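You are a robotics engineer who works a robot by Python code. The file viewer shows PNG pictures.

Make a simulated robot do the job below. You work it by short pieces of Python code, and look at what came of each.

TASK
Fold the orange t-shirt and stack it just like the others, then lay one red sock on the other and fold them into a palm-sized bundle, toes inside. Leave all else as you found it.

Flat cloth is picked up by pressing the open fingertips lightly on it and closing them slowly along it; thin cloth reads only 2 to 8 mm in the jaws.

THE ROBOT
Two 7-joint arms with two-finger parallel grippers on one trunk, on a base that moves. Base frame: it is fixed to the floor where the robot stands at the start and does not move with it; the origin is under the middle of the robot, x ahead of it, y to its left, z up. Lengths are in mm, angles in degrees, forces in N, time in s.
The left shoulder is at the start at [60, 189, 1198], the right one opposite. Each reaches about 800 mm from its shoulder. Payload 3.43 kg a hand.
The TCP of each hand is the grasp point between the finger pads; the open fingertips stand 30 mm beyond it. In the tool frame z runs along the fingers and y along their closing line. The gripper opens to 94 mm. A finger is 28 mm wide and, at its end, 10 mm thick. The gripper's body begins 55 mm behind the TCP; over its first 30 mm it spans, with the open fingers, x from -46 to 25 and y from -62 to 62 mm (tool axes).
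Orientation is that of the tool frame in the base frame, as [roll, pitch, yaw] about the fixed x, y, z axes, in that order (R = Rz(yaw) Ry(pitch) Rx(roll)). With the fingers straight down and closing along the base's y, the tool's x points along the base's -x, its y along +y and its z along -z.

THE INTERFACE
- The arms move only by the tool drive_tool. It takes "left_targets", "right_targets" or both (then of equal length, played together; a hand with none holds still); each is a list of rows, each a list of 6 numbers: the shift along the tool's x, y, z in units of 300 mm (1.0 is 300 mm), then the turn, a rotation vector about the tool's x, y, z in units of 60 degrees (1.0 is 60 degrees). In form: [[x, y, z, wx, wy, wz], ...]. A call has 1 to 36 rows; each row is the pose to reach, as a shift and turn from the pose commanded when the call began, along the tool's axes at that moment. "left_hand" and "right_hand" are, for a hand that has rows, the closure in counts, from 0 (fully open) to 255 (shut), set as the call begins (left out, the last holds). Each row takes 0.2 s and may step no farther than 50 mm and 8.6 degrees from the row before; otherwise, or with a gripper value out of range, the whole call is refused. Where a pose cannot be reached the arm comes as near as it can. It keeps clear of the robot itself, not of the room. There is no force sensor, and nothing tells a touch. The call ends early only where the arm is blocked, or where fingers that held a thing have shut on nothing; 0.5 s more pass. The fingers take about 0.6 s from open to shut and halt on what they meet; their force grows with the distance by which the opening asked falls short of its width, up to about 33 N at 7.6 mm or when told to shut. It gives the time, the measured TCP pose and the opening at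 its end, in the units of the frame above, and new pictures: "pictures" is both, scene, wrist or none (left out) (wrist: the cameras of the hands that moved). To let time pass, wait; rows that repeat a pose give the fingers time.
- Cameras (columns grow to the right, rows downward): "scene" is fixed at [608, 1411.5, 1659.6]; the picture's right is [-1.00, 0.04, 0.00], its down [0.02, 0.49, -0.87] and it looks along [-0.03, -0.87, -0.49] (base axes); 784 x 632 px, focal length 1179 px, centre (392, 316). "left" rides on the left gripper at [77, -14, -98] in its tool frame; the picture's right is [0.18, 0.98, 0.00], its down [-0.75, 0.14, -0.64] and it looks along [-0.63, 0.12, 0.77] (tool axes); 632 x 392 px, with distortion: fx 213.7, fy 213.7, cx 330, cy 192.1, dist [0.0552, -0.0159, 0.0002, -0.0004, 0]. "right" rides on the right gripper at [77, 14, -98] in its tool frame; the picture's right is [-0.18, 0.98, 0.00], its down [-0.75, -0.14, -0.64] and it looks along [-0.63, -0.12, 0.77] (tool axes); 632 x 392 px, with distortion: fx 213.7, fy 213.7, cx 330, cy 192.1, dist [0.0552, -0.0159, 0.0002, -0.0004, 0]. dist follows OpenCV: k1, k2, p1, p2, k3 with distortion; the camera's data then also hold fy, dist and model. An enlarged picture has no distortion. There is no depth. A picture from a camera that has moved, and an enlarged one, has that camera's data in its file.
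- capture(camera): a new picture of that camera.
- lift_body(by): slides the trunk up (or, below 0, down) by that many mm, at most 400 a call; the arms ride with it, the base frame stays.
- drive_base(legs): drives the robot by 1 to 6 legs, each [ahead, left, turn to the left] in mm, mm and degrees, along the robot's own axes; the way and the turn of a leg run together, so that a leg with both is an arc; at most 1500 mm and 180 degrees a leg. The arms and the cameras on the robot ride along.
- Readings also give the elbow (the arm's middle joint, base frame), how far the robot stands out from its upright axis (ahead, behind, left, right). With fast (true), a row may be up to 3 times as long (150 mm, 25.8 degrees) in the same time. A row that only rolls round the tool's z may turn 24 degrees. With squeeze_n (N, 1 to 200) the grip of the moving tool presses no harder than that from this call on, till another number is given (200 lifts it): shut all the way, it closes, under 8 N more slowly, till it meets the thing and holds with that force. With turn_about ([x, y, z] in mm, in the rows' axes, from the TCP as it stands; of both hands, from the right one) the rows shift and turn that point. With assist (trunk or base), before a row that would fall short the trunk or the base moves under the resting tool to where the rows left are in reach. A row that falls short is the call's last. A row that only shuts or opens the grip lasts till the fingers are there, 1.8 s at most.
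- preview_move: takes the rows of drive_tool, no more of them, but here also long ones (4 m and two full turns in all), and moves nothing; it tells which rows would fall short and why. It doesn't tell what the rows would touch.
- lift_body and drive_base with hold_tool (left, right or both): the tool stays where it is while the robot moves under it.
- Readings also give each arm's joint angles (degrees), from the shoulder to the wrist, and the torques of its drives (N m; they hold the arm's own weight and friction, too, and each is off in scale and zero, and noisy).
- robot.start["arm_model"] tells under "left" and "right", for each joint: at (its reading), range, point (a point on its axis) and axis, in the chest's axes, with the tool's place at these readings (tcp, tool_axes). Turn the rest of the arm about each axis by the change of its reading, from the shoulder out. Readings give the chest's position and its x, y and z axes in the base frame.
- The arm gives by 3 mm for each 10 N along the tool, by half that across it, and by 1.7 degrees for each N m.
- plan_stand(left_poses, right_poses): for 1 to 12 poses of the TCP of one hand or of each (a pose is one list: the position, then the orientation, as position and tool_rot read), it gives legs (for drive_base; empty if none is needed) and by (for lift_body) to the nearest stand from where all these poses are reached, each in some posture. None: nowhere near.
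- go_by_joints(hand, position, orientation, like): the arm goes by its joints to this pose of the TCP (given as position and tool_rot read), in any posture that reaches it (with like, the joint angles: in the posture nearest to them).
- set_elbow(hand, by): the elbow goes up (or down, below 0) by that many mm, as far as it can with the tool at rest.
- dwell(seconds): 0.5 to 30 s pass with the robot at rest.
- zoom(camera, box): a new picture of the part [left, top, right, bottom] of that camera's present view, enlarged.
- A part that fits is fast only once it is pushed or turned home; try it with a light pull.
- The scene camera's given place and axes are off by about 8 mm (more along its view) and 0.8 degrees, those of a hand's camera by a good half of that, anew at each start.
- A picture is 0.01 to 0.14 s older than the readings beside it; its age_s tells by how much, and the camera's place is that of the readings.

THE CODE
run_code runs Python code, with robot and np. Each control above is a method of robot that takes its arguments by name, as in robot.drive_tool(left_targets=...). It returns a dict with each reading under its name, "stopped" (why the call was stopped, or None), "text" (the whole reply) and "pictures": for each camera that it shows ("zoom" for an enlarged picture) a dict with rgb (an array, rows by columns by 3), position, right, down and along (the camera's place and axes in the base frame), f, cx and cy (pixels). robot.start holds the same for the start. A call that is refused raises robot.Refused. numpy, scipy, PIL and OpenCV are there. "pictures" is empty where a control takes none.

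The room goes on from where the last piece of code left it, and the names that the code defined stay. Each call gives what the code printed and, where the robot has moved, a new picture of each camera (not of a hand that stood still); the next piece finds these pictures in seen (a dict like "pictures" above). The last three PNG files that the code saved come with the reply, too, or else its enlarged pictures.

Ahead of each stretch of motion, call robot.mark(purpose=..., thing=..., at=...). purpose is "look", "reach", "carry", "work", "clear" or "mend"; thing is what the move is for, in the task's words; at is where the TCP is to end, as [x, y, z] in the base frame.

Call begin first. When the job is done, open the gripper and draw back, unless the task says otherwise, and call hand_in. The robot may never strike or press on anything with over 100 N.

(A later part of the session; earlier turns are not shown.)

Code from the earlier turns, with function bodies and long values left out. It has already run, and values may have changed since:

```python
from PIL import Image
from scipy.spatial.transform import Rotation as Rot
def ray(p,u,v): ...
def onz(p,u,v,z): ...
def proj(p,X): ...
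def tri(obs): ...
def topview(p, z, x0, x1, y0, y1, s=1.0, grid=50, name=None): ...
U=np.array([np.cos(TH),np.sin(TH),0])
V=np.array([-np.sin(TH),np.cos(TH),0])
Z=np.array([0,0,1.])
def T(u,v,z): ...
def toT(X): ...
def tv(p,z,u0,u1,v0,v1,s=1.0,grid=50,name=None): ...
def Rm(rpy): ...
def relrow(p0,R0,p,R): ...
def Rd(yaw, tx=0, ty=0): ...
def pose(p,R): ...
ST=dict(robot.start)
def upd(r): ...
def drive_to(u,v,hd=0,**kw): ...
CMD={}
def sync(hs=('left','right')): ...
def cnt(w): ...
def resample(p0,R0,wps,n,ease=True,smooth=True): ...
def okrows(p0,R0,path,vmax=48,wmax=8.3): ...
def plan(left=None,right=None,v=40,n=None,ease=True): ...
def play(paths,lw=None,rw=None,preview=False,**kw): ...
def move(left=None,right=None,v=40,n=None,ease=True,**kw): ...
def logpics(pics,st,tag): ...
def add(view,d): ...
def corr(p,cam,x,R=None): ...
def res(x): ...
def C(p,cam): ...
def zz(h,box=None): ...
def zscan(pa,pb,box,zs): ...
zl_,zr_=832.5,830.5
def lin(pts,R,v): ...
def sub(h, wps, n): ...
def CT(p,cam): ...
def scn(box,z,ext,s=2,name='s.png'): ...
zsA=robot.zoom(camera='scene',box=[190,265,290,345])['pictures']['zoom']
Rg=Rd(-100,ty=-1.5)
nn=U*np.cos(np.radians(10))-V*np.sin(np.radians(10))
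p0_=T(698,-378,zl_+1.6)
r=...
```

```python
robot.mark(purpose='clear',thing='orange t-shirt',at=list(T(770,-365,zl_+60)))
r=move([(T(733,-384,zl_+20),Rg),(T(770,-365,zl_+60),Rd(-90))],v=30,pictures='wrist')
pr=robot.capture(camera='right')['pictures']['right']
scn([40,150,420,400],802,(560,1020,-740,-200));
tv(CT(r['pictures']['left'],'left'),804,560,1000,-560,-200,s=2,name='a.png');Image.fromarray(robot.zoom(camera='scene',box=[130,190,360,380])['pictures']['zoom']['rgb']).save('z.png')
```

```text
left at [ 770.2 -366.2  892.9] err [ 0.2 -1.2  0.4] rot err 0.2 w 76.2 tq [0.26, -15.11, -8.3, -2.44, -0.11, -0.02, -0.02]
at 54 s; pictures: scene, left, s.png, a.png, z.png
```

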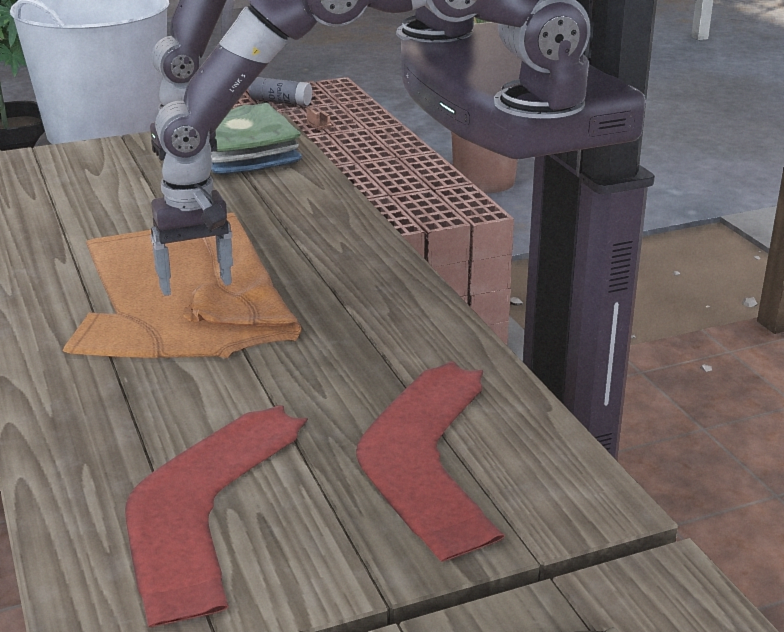

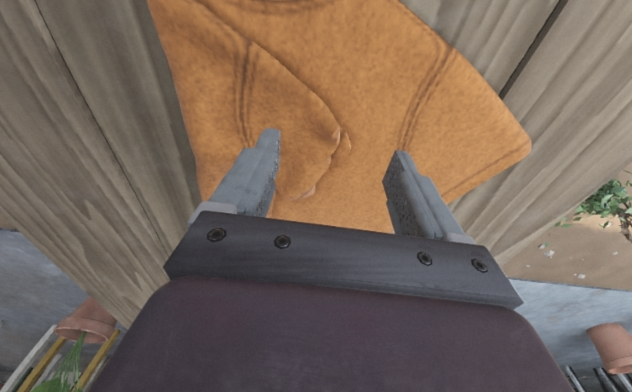

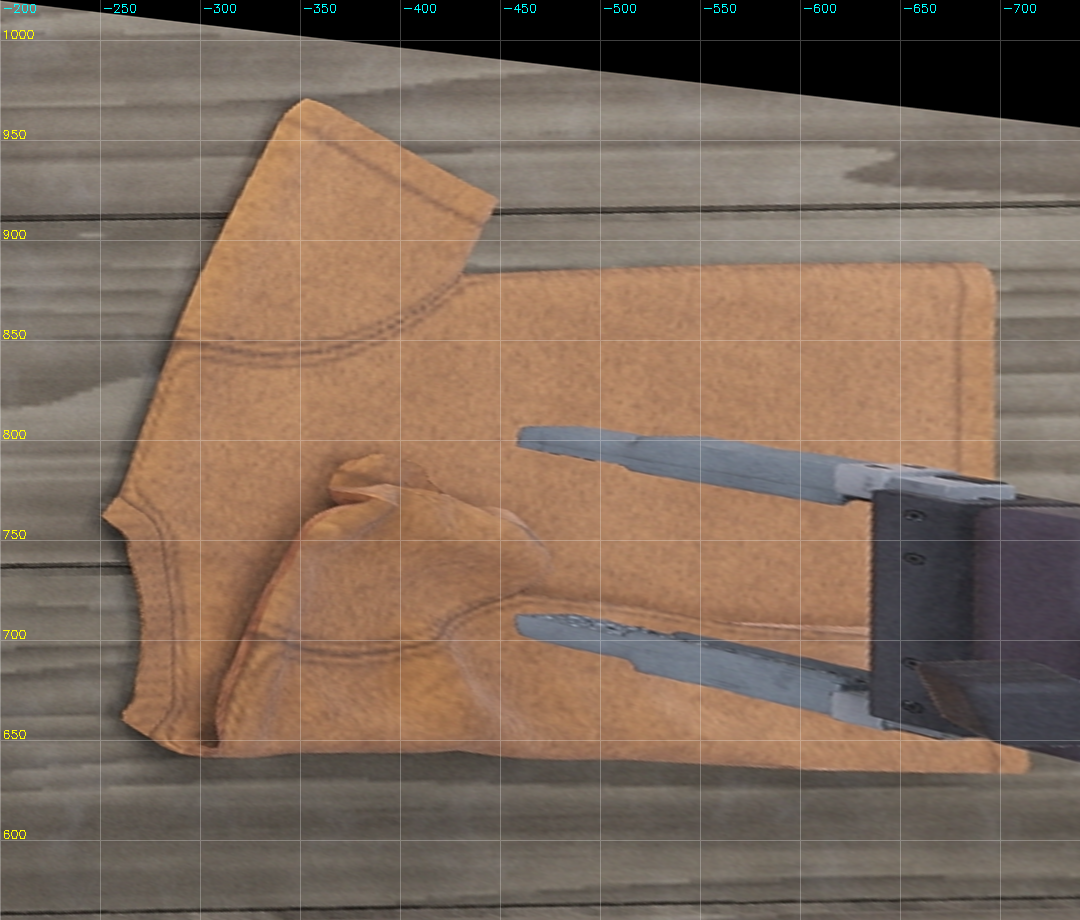

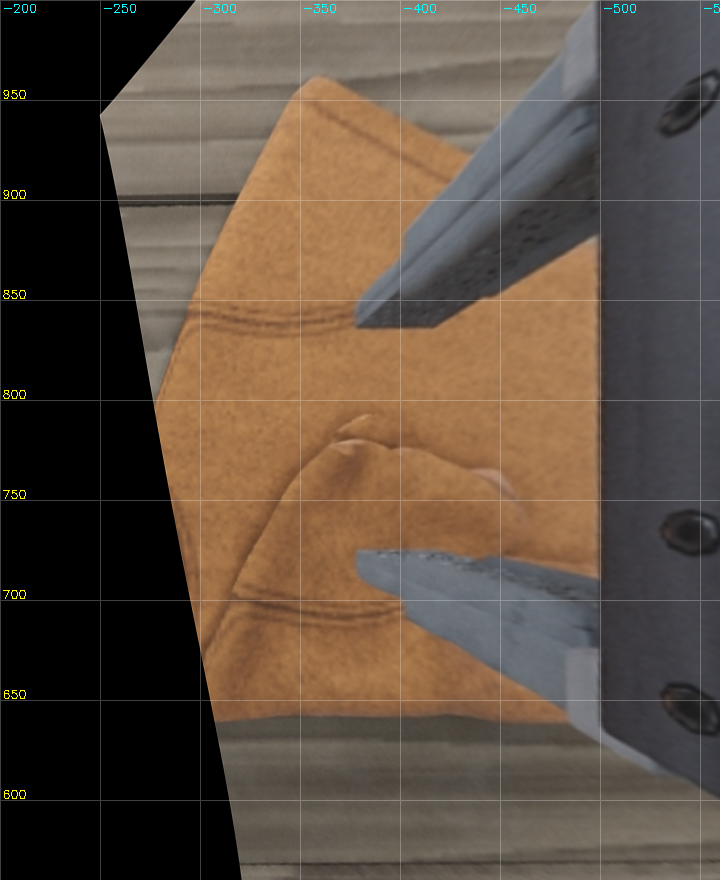

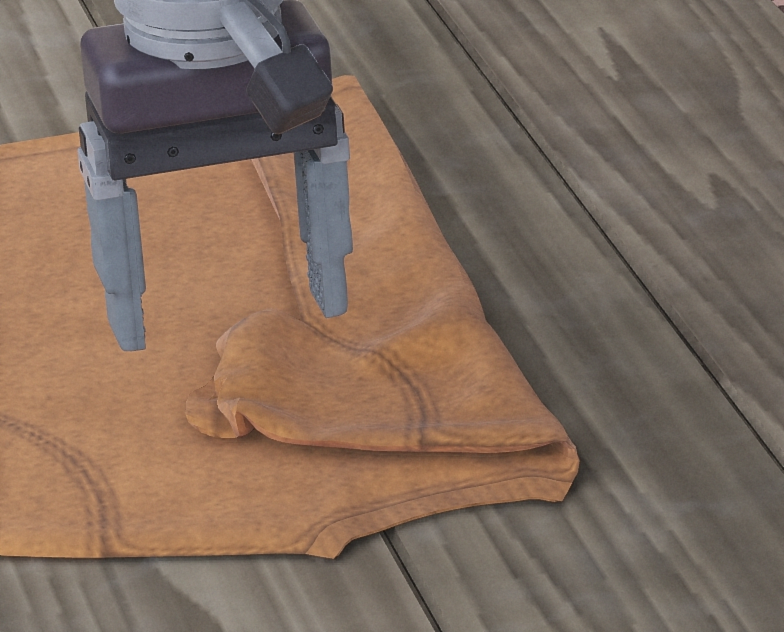

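```python
robot.mark(purpose='reach',thing='orange t-shirt',at=list(T(920,-366,zl_+60)))
r=drive_to(352,-511,0.5);sync()
print(toT(ST['left_position']),toT(ST['right_position']),ST['chest position'])
pl=robot.capture(camera='left')['pictures']['left'];pr=robot.capture(camera='right')['pictures']['right']
tv(CT(pl,'left'),802,700,1020,-520,-240,s=2.5,name='a.png');tv(CT(pr,'right'),802,600,960,-780,-500,s=2.5,name='b.png');
```

```text
base [ 353.2 -512.9    0. ] 0.3000000000000007 None
[ 921.8 -365.2  893.5] [ 867.1 -674.3  891.1] [505.9, -362.6, 1195.2]
at 56 s; pictures: scene, right, left, a.png, b.png
```

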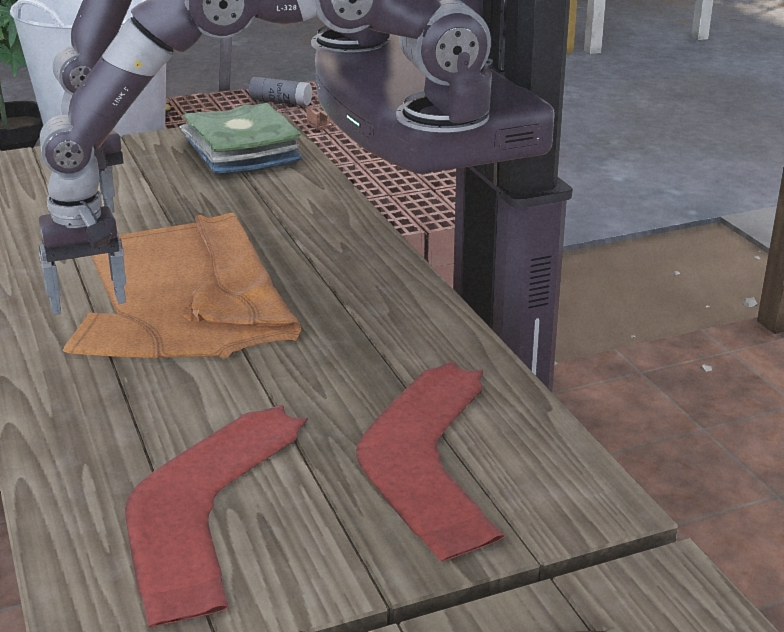

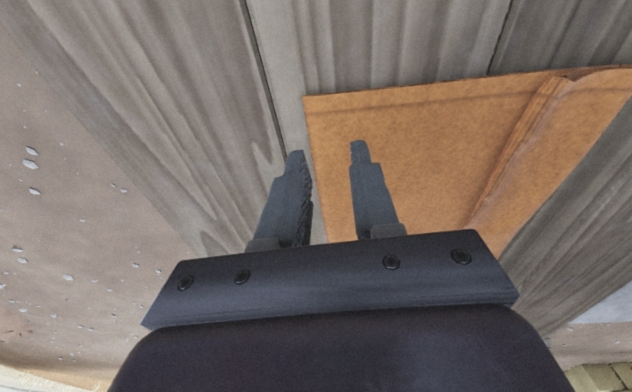

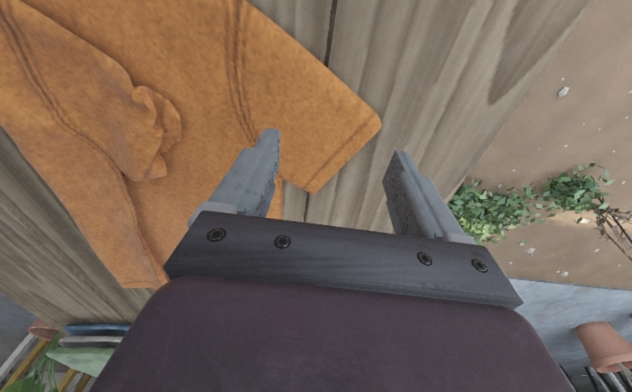

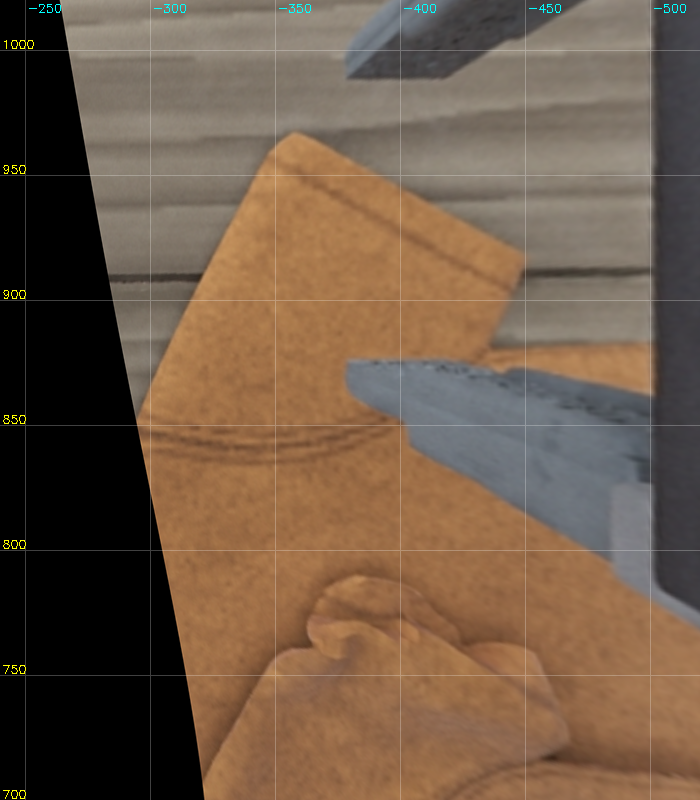

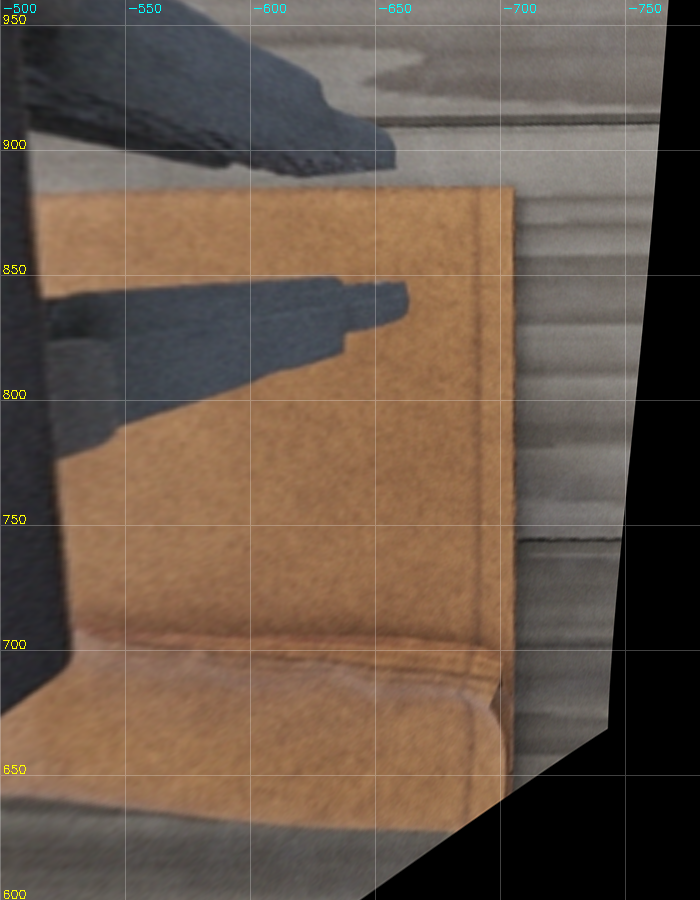

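```python
robot.mark(purpose='reach',thing='orange t-shirt',at=list(T(931,-389,zl_)))
RgL=Rd(-119);RgR=Rd(90)
pL=T(931,-389.4,zl_-1.5);pR=T(873,-686,zr_-1.5)
r=move([(pL+Z*22,RgL),(pL,RgL)],[(pR+Z*22,RgR),(pR,RgR)],v=20,lw=32,rw=32)
zz('left');zz('right');
```

```text
left at [ 931.1 -389.8  832.3] err [ 0.1 -0.4  1.3] rot err 0.4 w 31.5 tq [0.2, -13.5, -7.42, -2.89, -0.06, -0.16, -0.08]
right at [ 873.6 -685.4  830.2] err [0.6 0.6 1.2] rot err 0.2 w 31.8 tq [0.76, -12.65, -9.04, -3.27, -0.08, -0.02, -0.03]
at 59 s; pictures: scene, right, left, 134_zoom.png, 135_zoom.png
```

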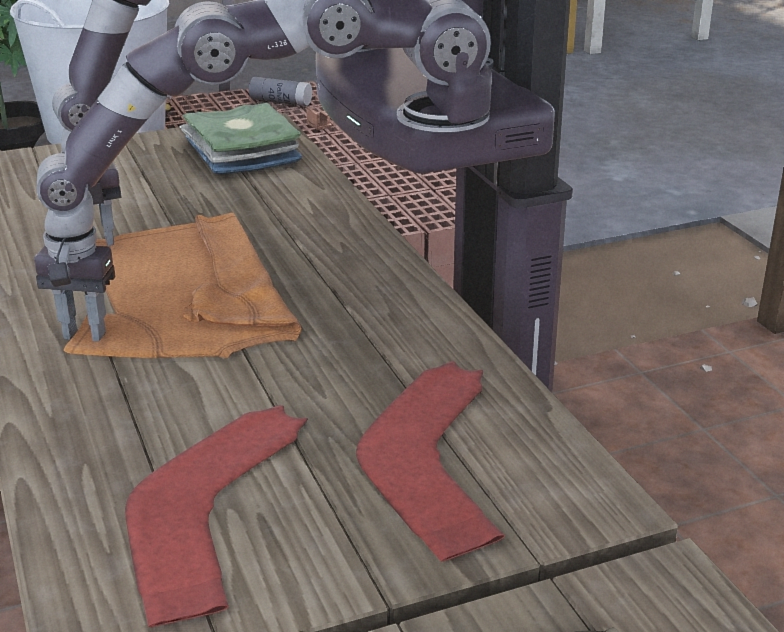

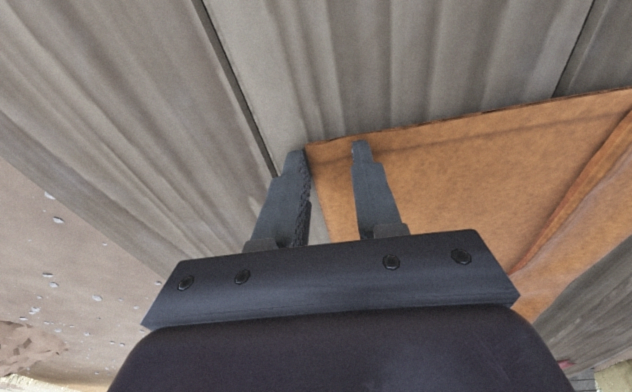

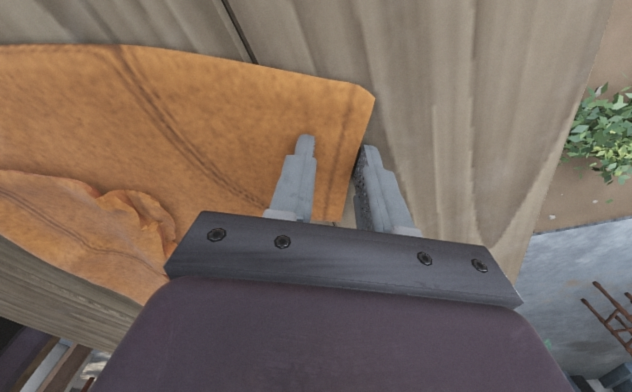

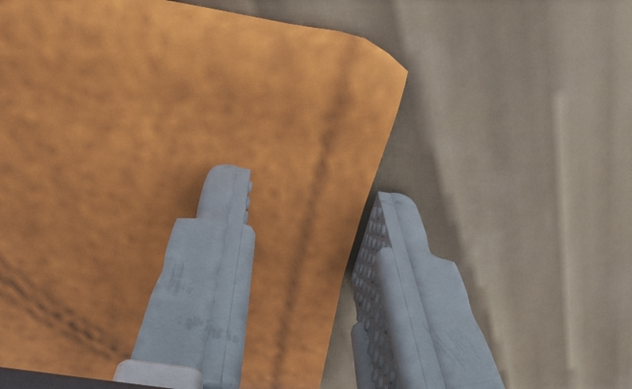

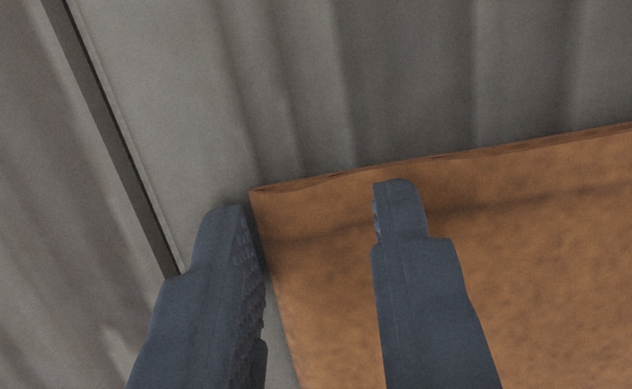

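```python
robot.mark(purpose='work',thing='orange t-shirt',at=list(T(921,-384,zl_)))
nL=U*np.cos(np.radians(29))-V*np.sin(np.radians(29))
r=move([(pL-nL*5,RgL)],[(pR-U*5,RgR)],n=2,lw=17,rw=17,squeeze_n=7)
r=move([(pL-nL*11+Z*.5,RgL)],[(pR-U*11+Z*.5,RgR)],n=3,lw=0,rw=0,squeeze_n=7)
zz('left');zz('right');scn([40,150,420,400],802,(560,1020,-740,-200));
```

```text
left at [ 927.5 -387.2  832.4] err [ 0.9 -0.3  1.4] rot err 0.3 w 16.8 tq [0.69, -13.72, -7.61, -2.57, -0.05, -0.13, -0.14]
right at [ 868.6 -685.8  830.5] err [0.6 0.2 1.5] rot err 0.2 w 17.0 tq [0.78, -13.11, -9.1, -3.49, -0.12, 0.03, -0.02]
left at [ 922.5 -384.4  832.4] err [ 1.1 -0.3  0.9] rot err 0.3 w 4.5 tq [1.21, -13.07, -6.93, -1.34, -0.2, 0.2, -0.09]
right at [ 863.5 -685.9  830.3] err [1.5 0.1 0.8] rot err 0.2 w 4.5 tq [0.13, -12.43, -7.82, -2.08, -0.04, 0.39, 0.06]
at 61 s; pictures: scene, right, left, s.png
```

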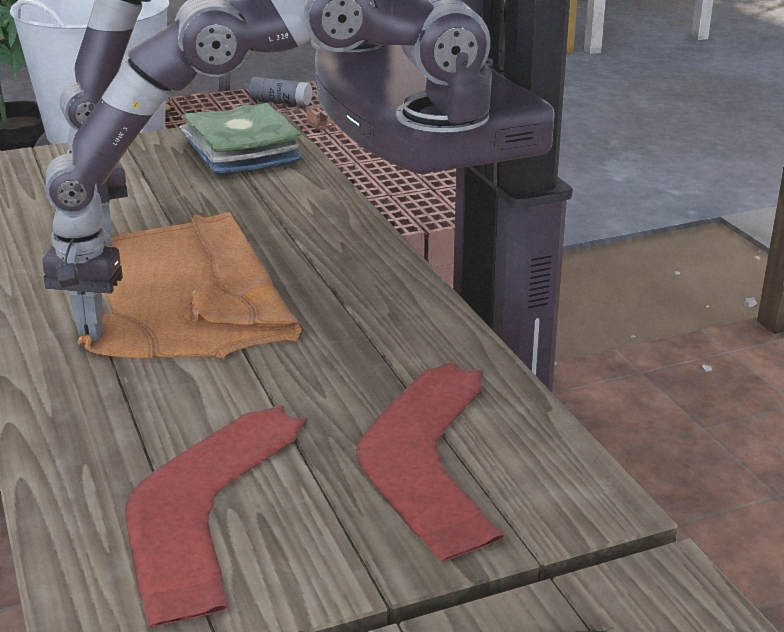

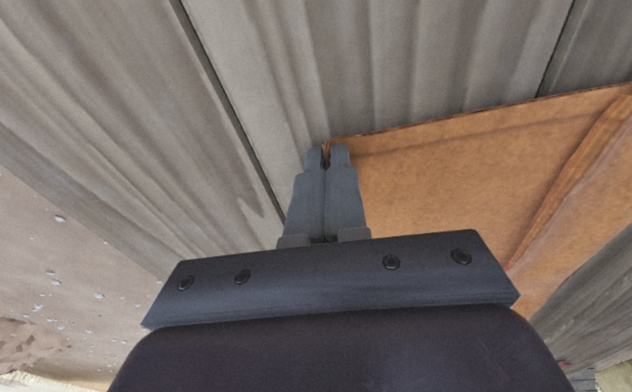

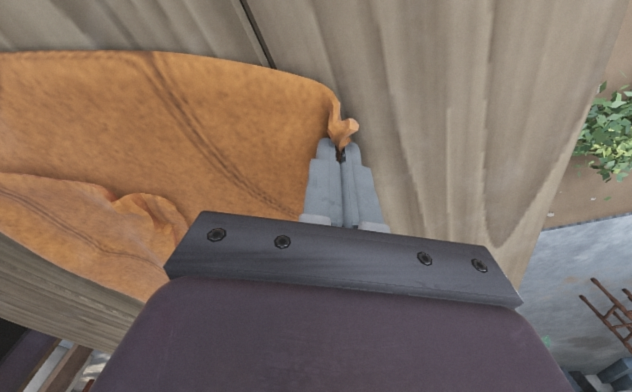

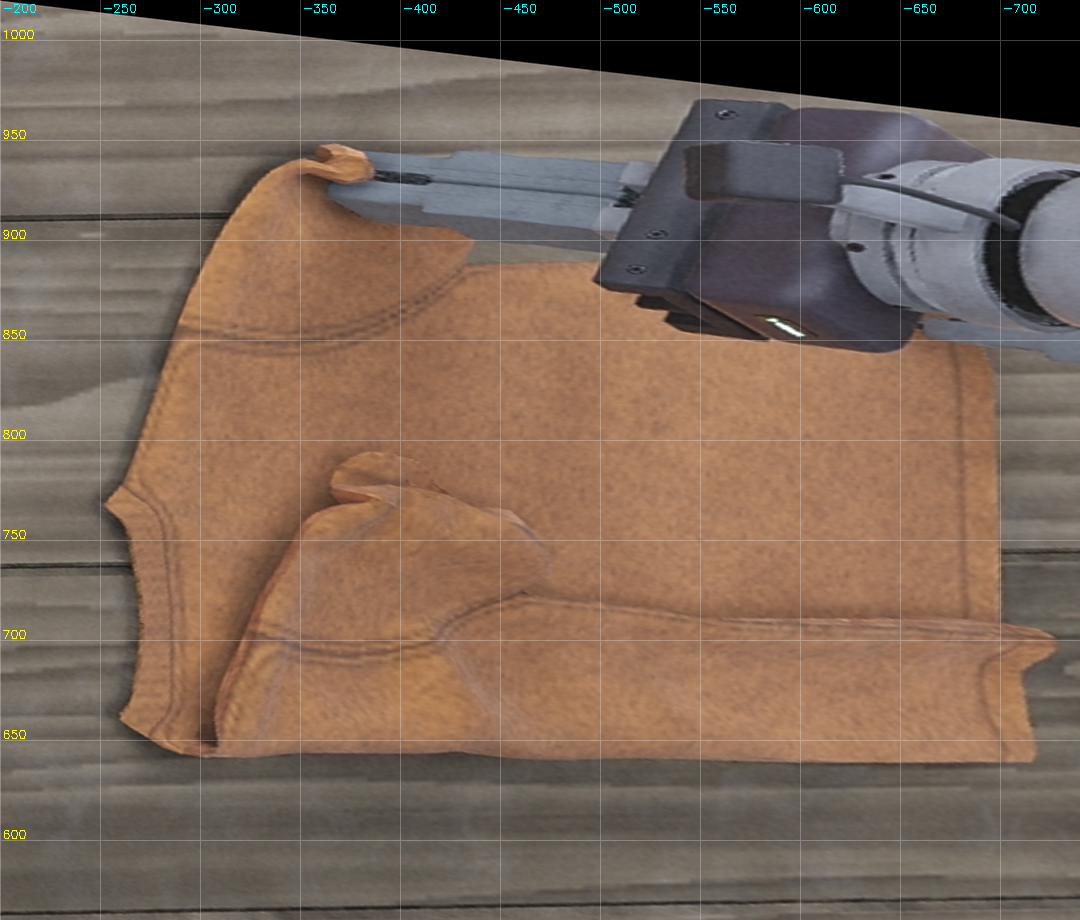

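```python
def Rt(yaw,tx=0,ty=0): return Rd(yaw)@Rot.from_euler('x',tx,degrees=True).as_matrix()@Rot.from_euler('y',ty,degrees=True).as_matrix()
ZT={'left':zl_-30,'right':zr_-30}
def tipw(h,u,v,hh,R): return (T(u,v,ZT[h]+hh)-R[:,2]*30,R)
Lw=[tipw('left',u,-385,hh,Rt(y,t)) for u,hh,y,t in [(900,38,-112,0),(862,68,-101,-4),(815,78,-89,-9),(765,58,-77,-15),(722,30,-67,-20)]]
Rw=[tipw('right',u,-686,hh,Rt(90,t)) for u,hh,t in [(854,17,0),(839,32,4),(819,38,9),(799,31,15),(783,20,20)]]
paths={'left':sub('left',Lw,17),'right':sub('right',Rw,17)}
print([okrows(*CMD[h],paths[h]) for h in paths]);play(paths,preview=True)
robot.mark(purpose='work',thing='orange t-shirt',at=list(Lw[-1][0]))
r=play(paths,lw=0,rw=0,squeeze_n=15,pictures='wrist')
scn([40,150,420,400],802,(560,1020,-740,-200));
tv(CT(r['pictures']['left'],'left'),804,600,900,-520,-220,s=2,name='a.png');tv(CT(r['pictures']['right'],'right'),804,600,900,-780,-500,s=2,name='b.png');
```

```text
[True, True]
every row is in reach
left at [ 712.3 -389.6  860. ] err [-0.3 -0.6 -0.7] rot err 0.2 w 4.5 tq [0.96, -6.48, -6.46, -0.65, -0.1, 0.29, -0.08]
right at [ 773.  -686.   848.6] err [ 0.2  0.  -0.1] rot err 0.1 w 4.5 tq [0.48, -11.73, -7.46, -1.06, -0.11, -0.21, 0.02]
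at 66 s; pictures: scene, right, left, s.png, a.png, b.png
```

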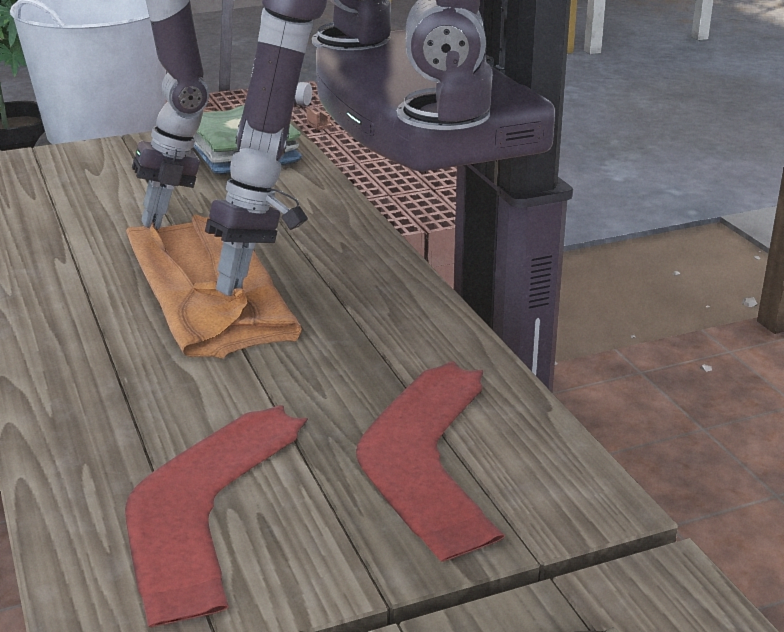

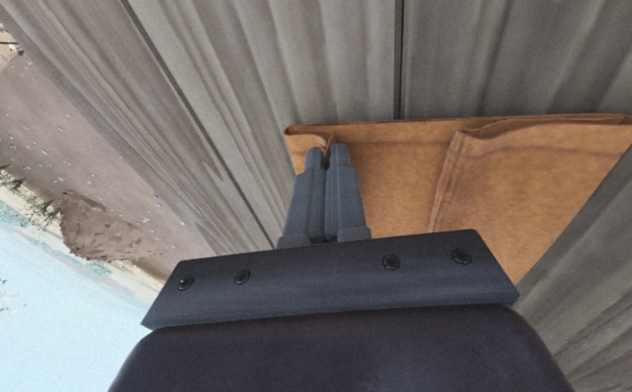

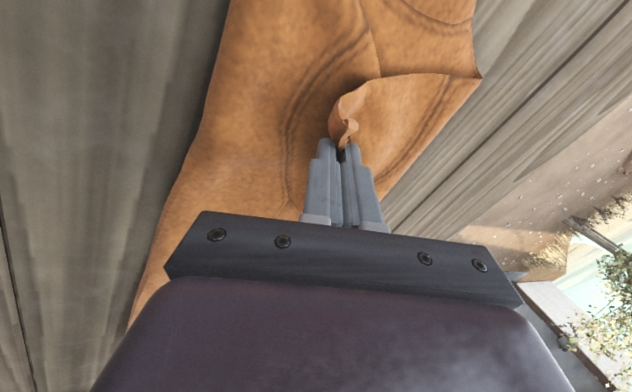

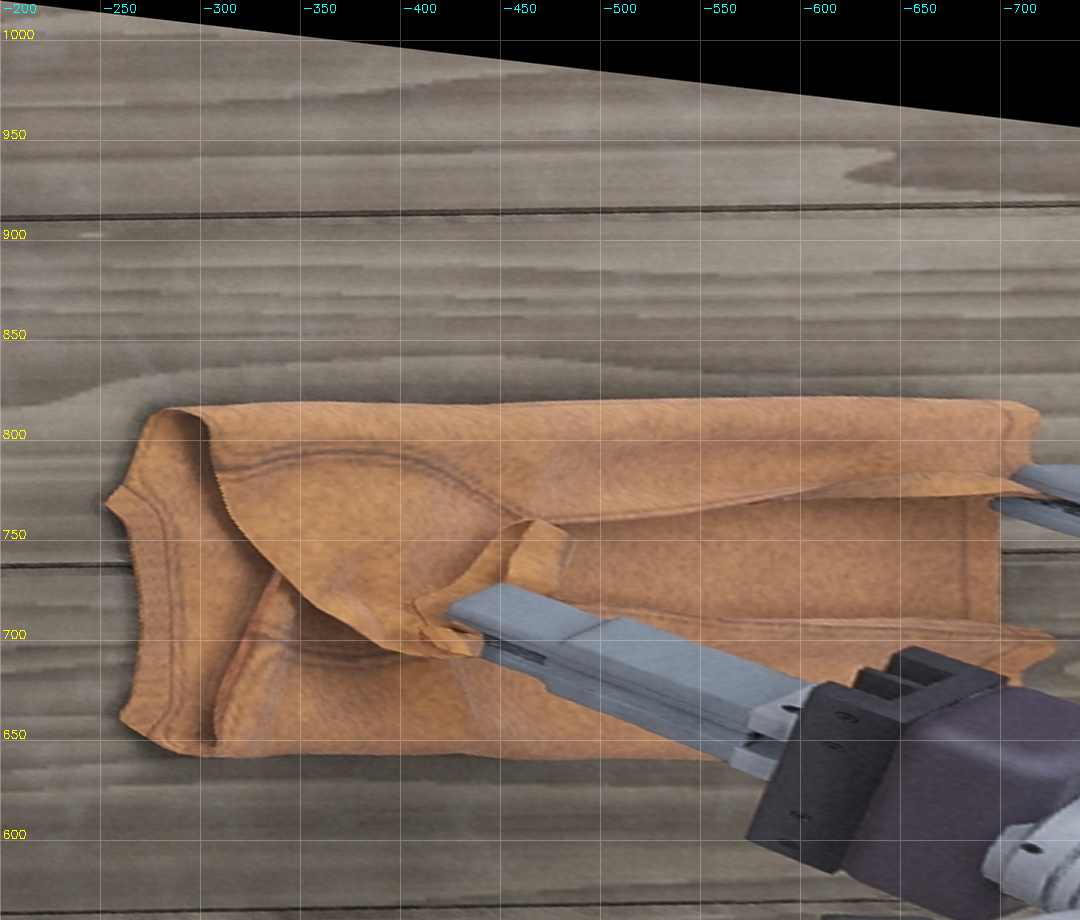

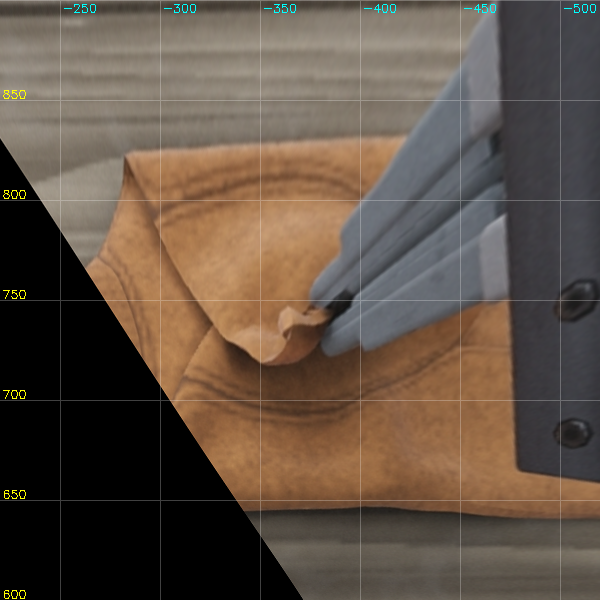

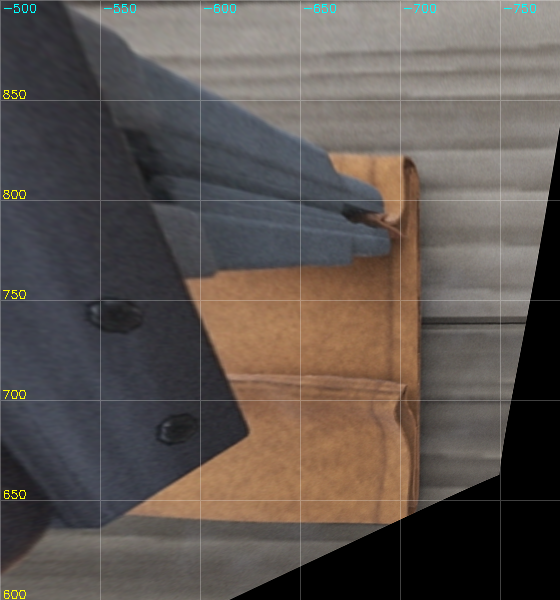

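```python
r=move([tipw('left',701,-385,23,Rt(-65,-24))],[tipw('right',764,-686,14,Rt(90,28))],n=4,pictures='wrist')
scn([40,150,420,400],806,(560,920,-740,-200));
tv(CT(r['pictures']['left'],'left'),806,600,900,-520,-220,s=2,name='a.png');tv(CT(r['pictures']['right'],'right'),804,600,900,-780,-500,s=2,name='b.png');
```

```text
left at [ 690.4 -391.1  852.6] err [ 0.4 -0.9 -0.3] rot err 0.2 w 4.5 tq [0.55, -6.55, -6.38, -0.97, 0.06, 0.4, -0.1]
right at [ 751.1 -685.7  841.9] err [1.2 0.3 0.9] rot err 0.2 w 4.5 tq [0.33, -9.91, -6.81, -0.55, -0.08, -0.37, -0.02]
at 67 s; pictures: scene, right, left, s.png, a.png, b.png
```

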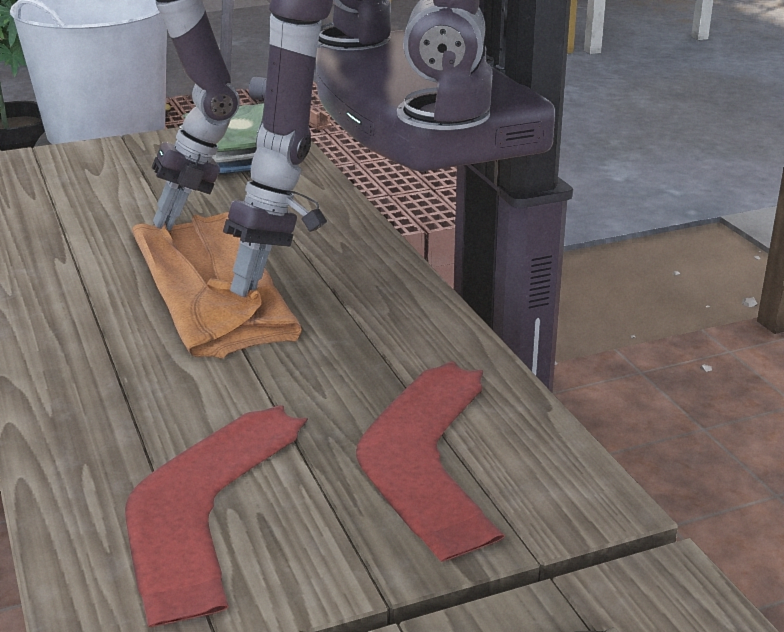

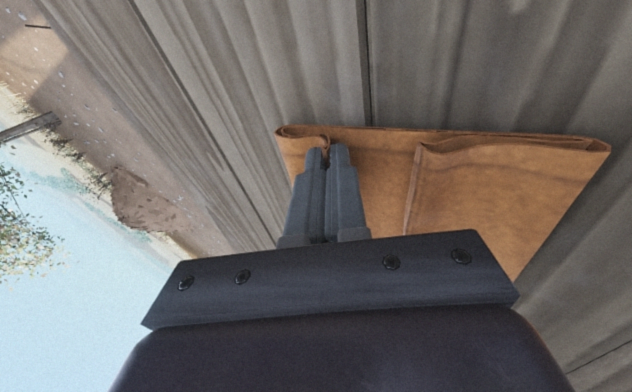

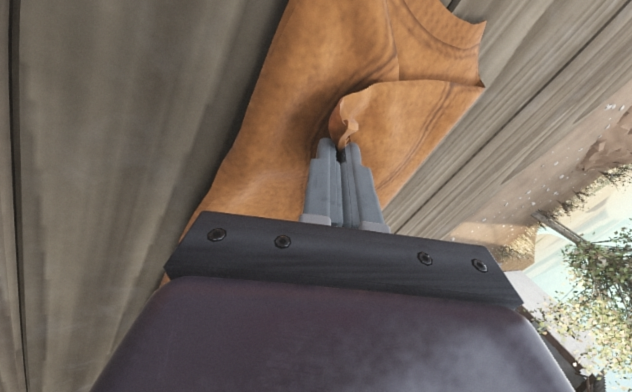

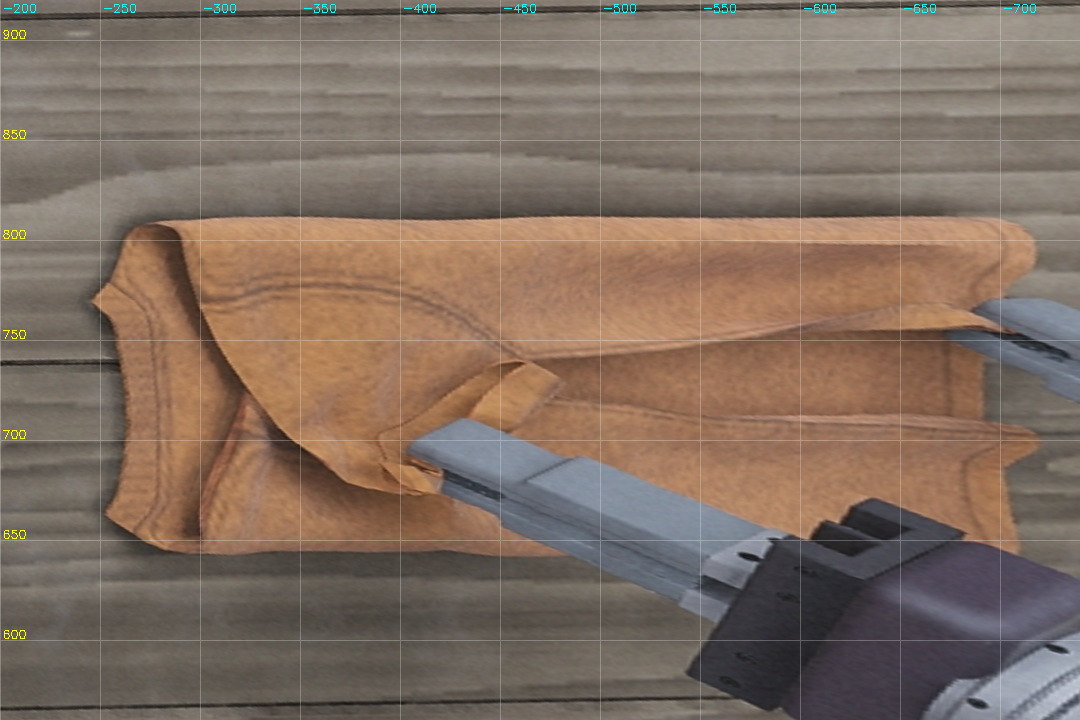

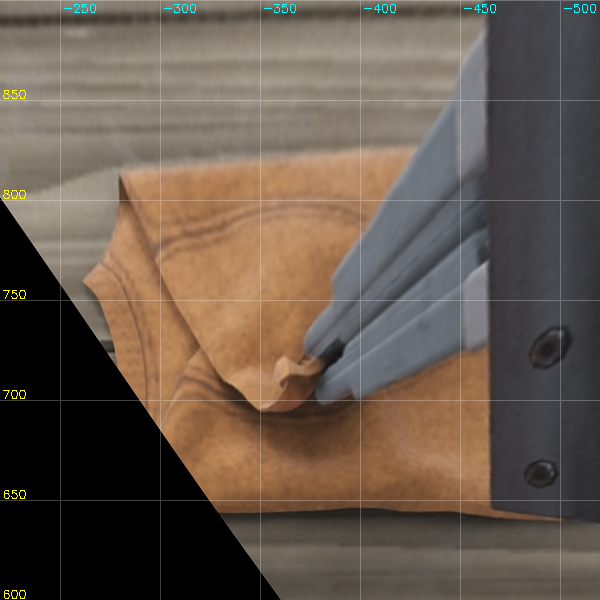

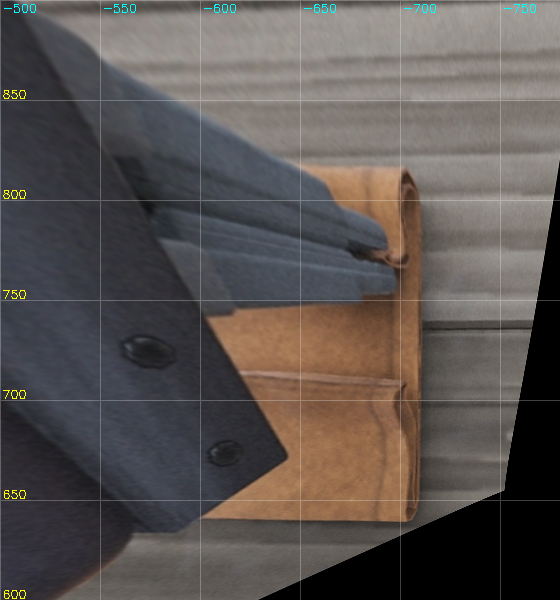

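```python
robot.mark(purpose='clear',thing='orange t-shirt',at=list(T(660,-400,zl_+80)))
Lw=[tipw('left',697,-387,26,Rt(-65,-24)),tipw('left',676,-396,30,Rt(-65,-20)),tipw('left',668,-400,75,Rt(-70,-5))]
Rw=[tipw('right',761,-686,17,Rt(90,28)),tipw('right',738,-686,22,Rt(90,24)),tipw('right',715,-690,70,Rt(80,8))]
r=move(Lw,Rw,n=8,lw=24,rw=24,pictures='wrist')
scn([40,150,420,400],806,(560,920,-740,-200));Image.fromarray(robot.zoom(camera='scene',box=[110,190,340,380])['pictures']['zoom']['rgb']).save('z.png')
```

```text
left at [ 665.3 -400.9  907.1] err [-0.2  0.  -0.3] rot err 0.2 w 23.5 tq [0.01, -7.31, -5.88, -0.18, 0.05, 0.25, -0.07]
right at [ 711.6 -689.2  900.9] err [0.7 0.1 0.7] rot err 0.2 w 24.5 tq [0.01, -9.91, -7.26, -0.89, -0.09, -0.08, 0.0]
at 69 s; pictures: scene, right, left, s.png, z.png
```

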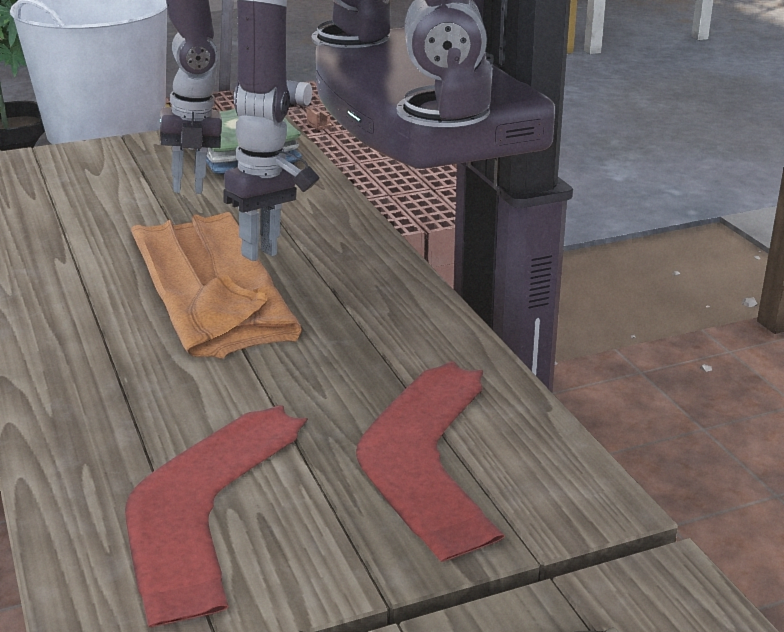

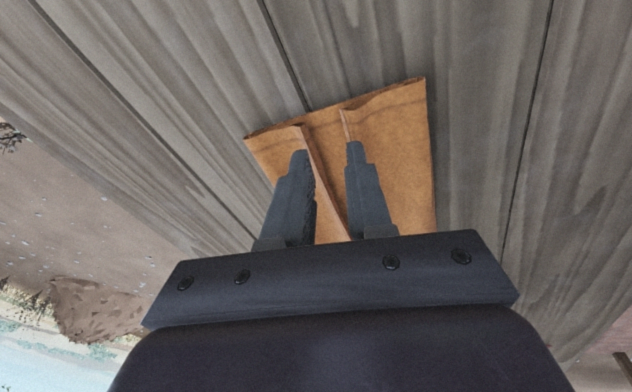

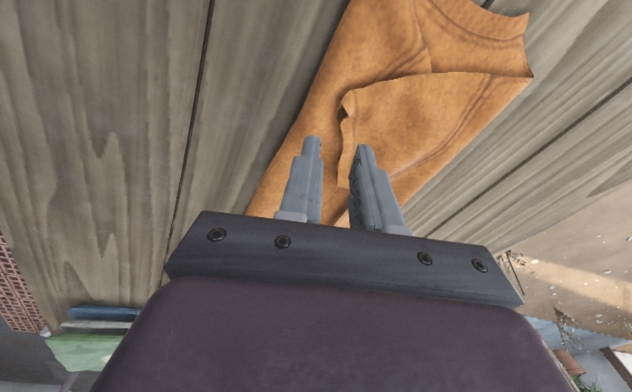

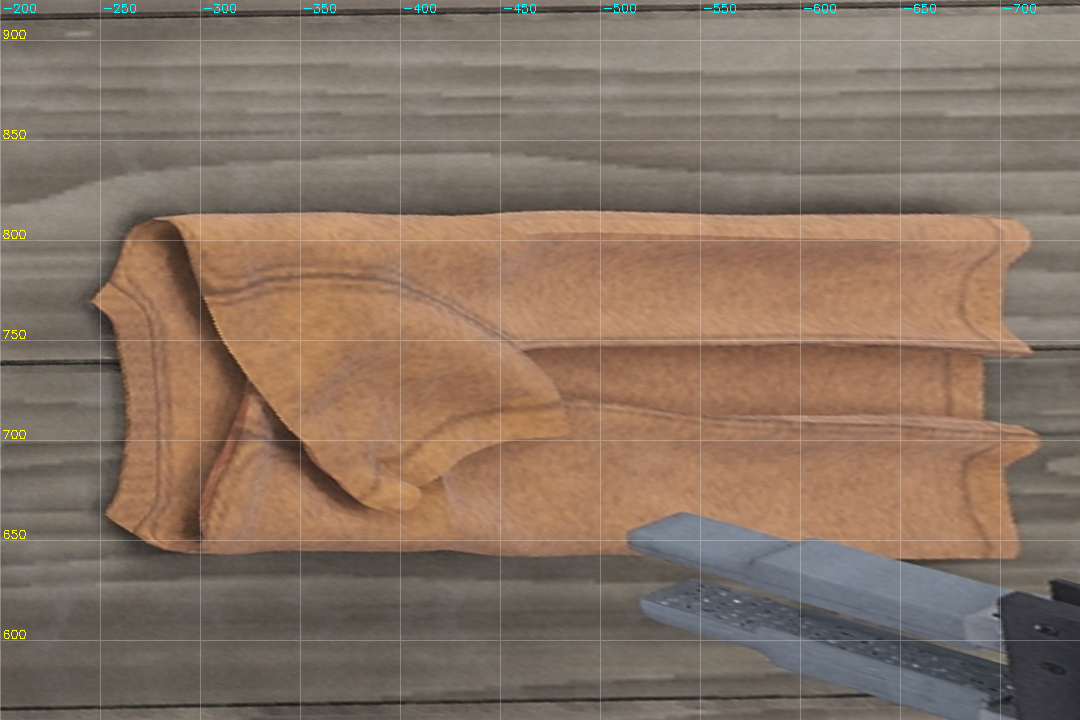

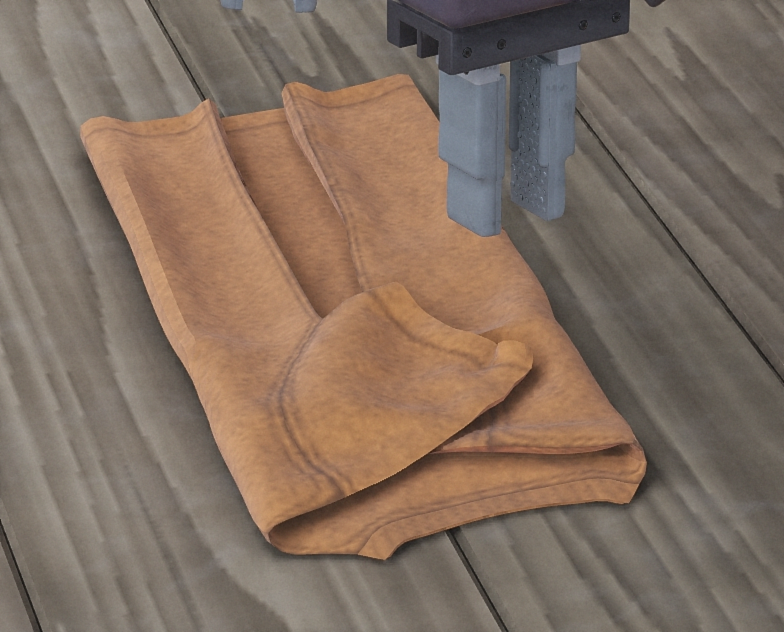

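```python
def chain(h,segs):
    out=[];p,R=CMD[h]
    for wps,n in segs:
        q=resample(p,R,wps,n);out+=q;p,R=q[-1]
    return out
def thin(path,k): return path[k-1::k]
La=[tipw('left',770,-520,75,Rd(-125)),tipw('left',787,-690,50,Rd(-178,8)),tipw('left',787,-690,0,Rd(-180,8))]
Ra=[tipw('right',675,-700,65,Rd(35)),tipw('right',668,-690,45,Rd(0,8)),tipw('right',668,-690,0,Rd(0,8))]
Lf=[tipw('left',787,v,hh,Rd(y,t)) for v,hh,y,t in [(-630,90,-180,5),(-540,150,-178,0),(-420,130,-172,-10),(-310,35,-166,-20)]]
Rf=[tipw('right',668,v,hh,Rd(0,t)) for v,hh,t in [(-630,90,5),(-540,150,0),(-420,130,-10),(-310,35,-20)]]
play({'left':chain('left',[(La,14),(Lf,16)]),'right':chain('right',[(Ra,14),(Rf,16)])},preview=True)
```

```text
left hand would fall short: row 24, 25, 26, 27, 28, 29, 30 (row 24: joint 7 at its end (1 is at the shoulder); short by 16.0 mm and 1.0 degrees; another posture of the arm reaches the last pose; with assist the robot looks for a place from which the rows are in reach)
right hand would fall short: row 24, 26, 27, 28, 29, 30 (row 24: the arm would meet the other arm; short by 6.0 mm and 0.0 degrees; no clear posture reaches the last pose from here; it does with the base -141.0 mm ahead and 141.0 to the left and the trunk moved by -150.0; it does with the tool turned by [5.0, -13.0, 5.0] degrees about the base axes; with assist the robot looks for a place from which the rows are in reach)
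at 69 s; pictures: scene
```

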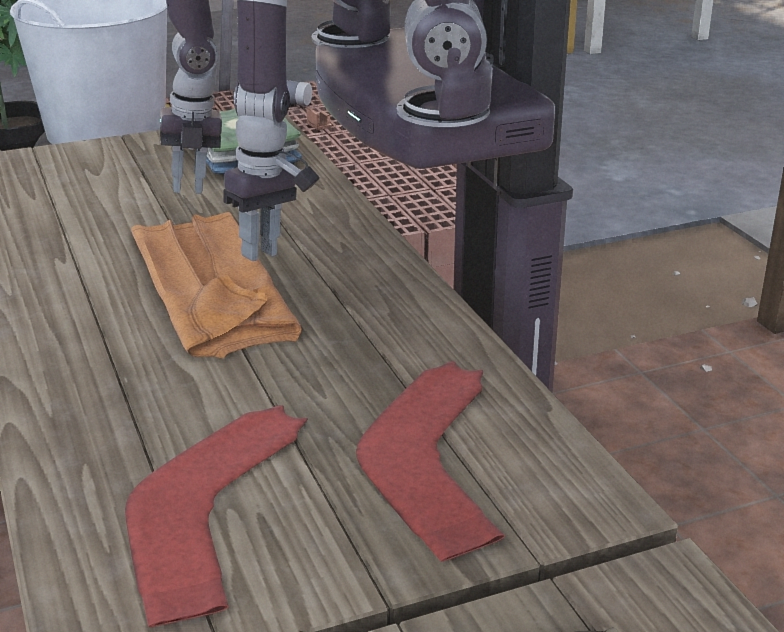

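```python
def variant(tend,lean,yend,uL=787,uR=668):
    La=[tipw('left',770,-520,75,Rd(-125)),tipw('left',uL,-690,50,Rd(-178,8)),tipw('left',uL,-690,0,Rd(-180,8))]
    Ra=[tipw('right',675,-700,65,Rd(35)),tipw('right',uR,-690,45,Rd(0,8)),tipw('right',uR,-690,0,Rd(0,8))]
    f=[.1,.4,.7,1]
    Lf=[tipw('left',uL,v,hh,Rd(-180+(yend+180)*k,8+(tend-8)*k)) for (v,hh),k in zip([(-630,80),(-540,130),(-420,115),(-310,35)],f)]
    Rf=[tipw('right',uR,v,hh,Rd(0,8+(tend-8)*k,lean*min(1,2*k))) for (v,hh),k in zip([(-630,80),(-540,130),(-420,115),(-310,35)],f)]
    print(tend,lean,yend,end=': ')
    play({'left':chain('left',[(La,14),(Lf,16)]),'right':chain('right',[(Ra,14),(Rf,16)])},preview=True)
variant(0,0,-165);variant(0,-10,-165);variant(0,-15,-160);variant(-10,-12,-150)
```

```text
0 0 -165: right hand would fall short: row 30 (row 30: the arm would meet the other arm; short by 11.0 mm and 0.0 degrees; no clear posture reaches the last pose from here; it does with the base 71.0 mm ahead and -71.0 to the left; it does with the tool turned by [-13.0, -27.0, 0.0] degrees about the base axes; with assist the robot looks for a place from which the rows are in reach)
0 -10 -165: right hand would fall short: row 27 (row 27: the arm would meet the other arm; short by 19.0 mm and 0.0 degrees; no clear posture reaches the last pose from here; it does with the base 71.0 mm ahead and 71.0 to the left; it does with the tool turned by [-14.0, -5.0, -3.0] degrees about the base axes; with assist the robot looks for a place from which the rows are in reach)
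0 -15 -160: left hand would fall short: row 14, 26 (row 14: the arm would meet the other arm; short by 22.0 mm and 1.0 degrees; another posture of the arm reaches the last pose; with assist the robot looks for a place from which the rows are in reach)
-10 -12 -150: right hand would fall short: row 26 (row 26: the arm would meet the other arm; short by 10.0 mm and 0.0 degrees; the last pose is in reach with the trunk moved by -50.0 mm; with assist the robot looks for a place from which the rows are in reach)
at 69 s; pictures: scene
```

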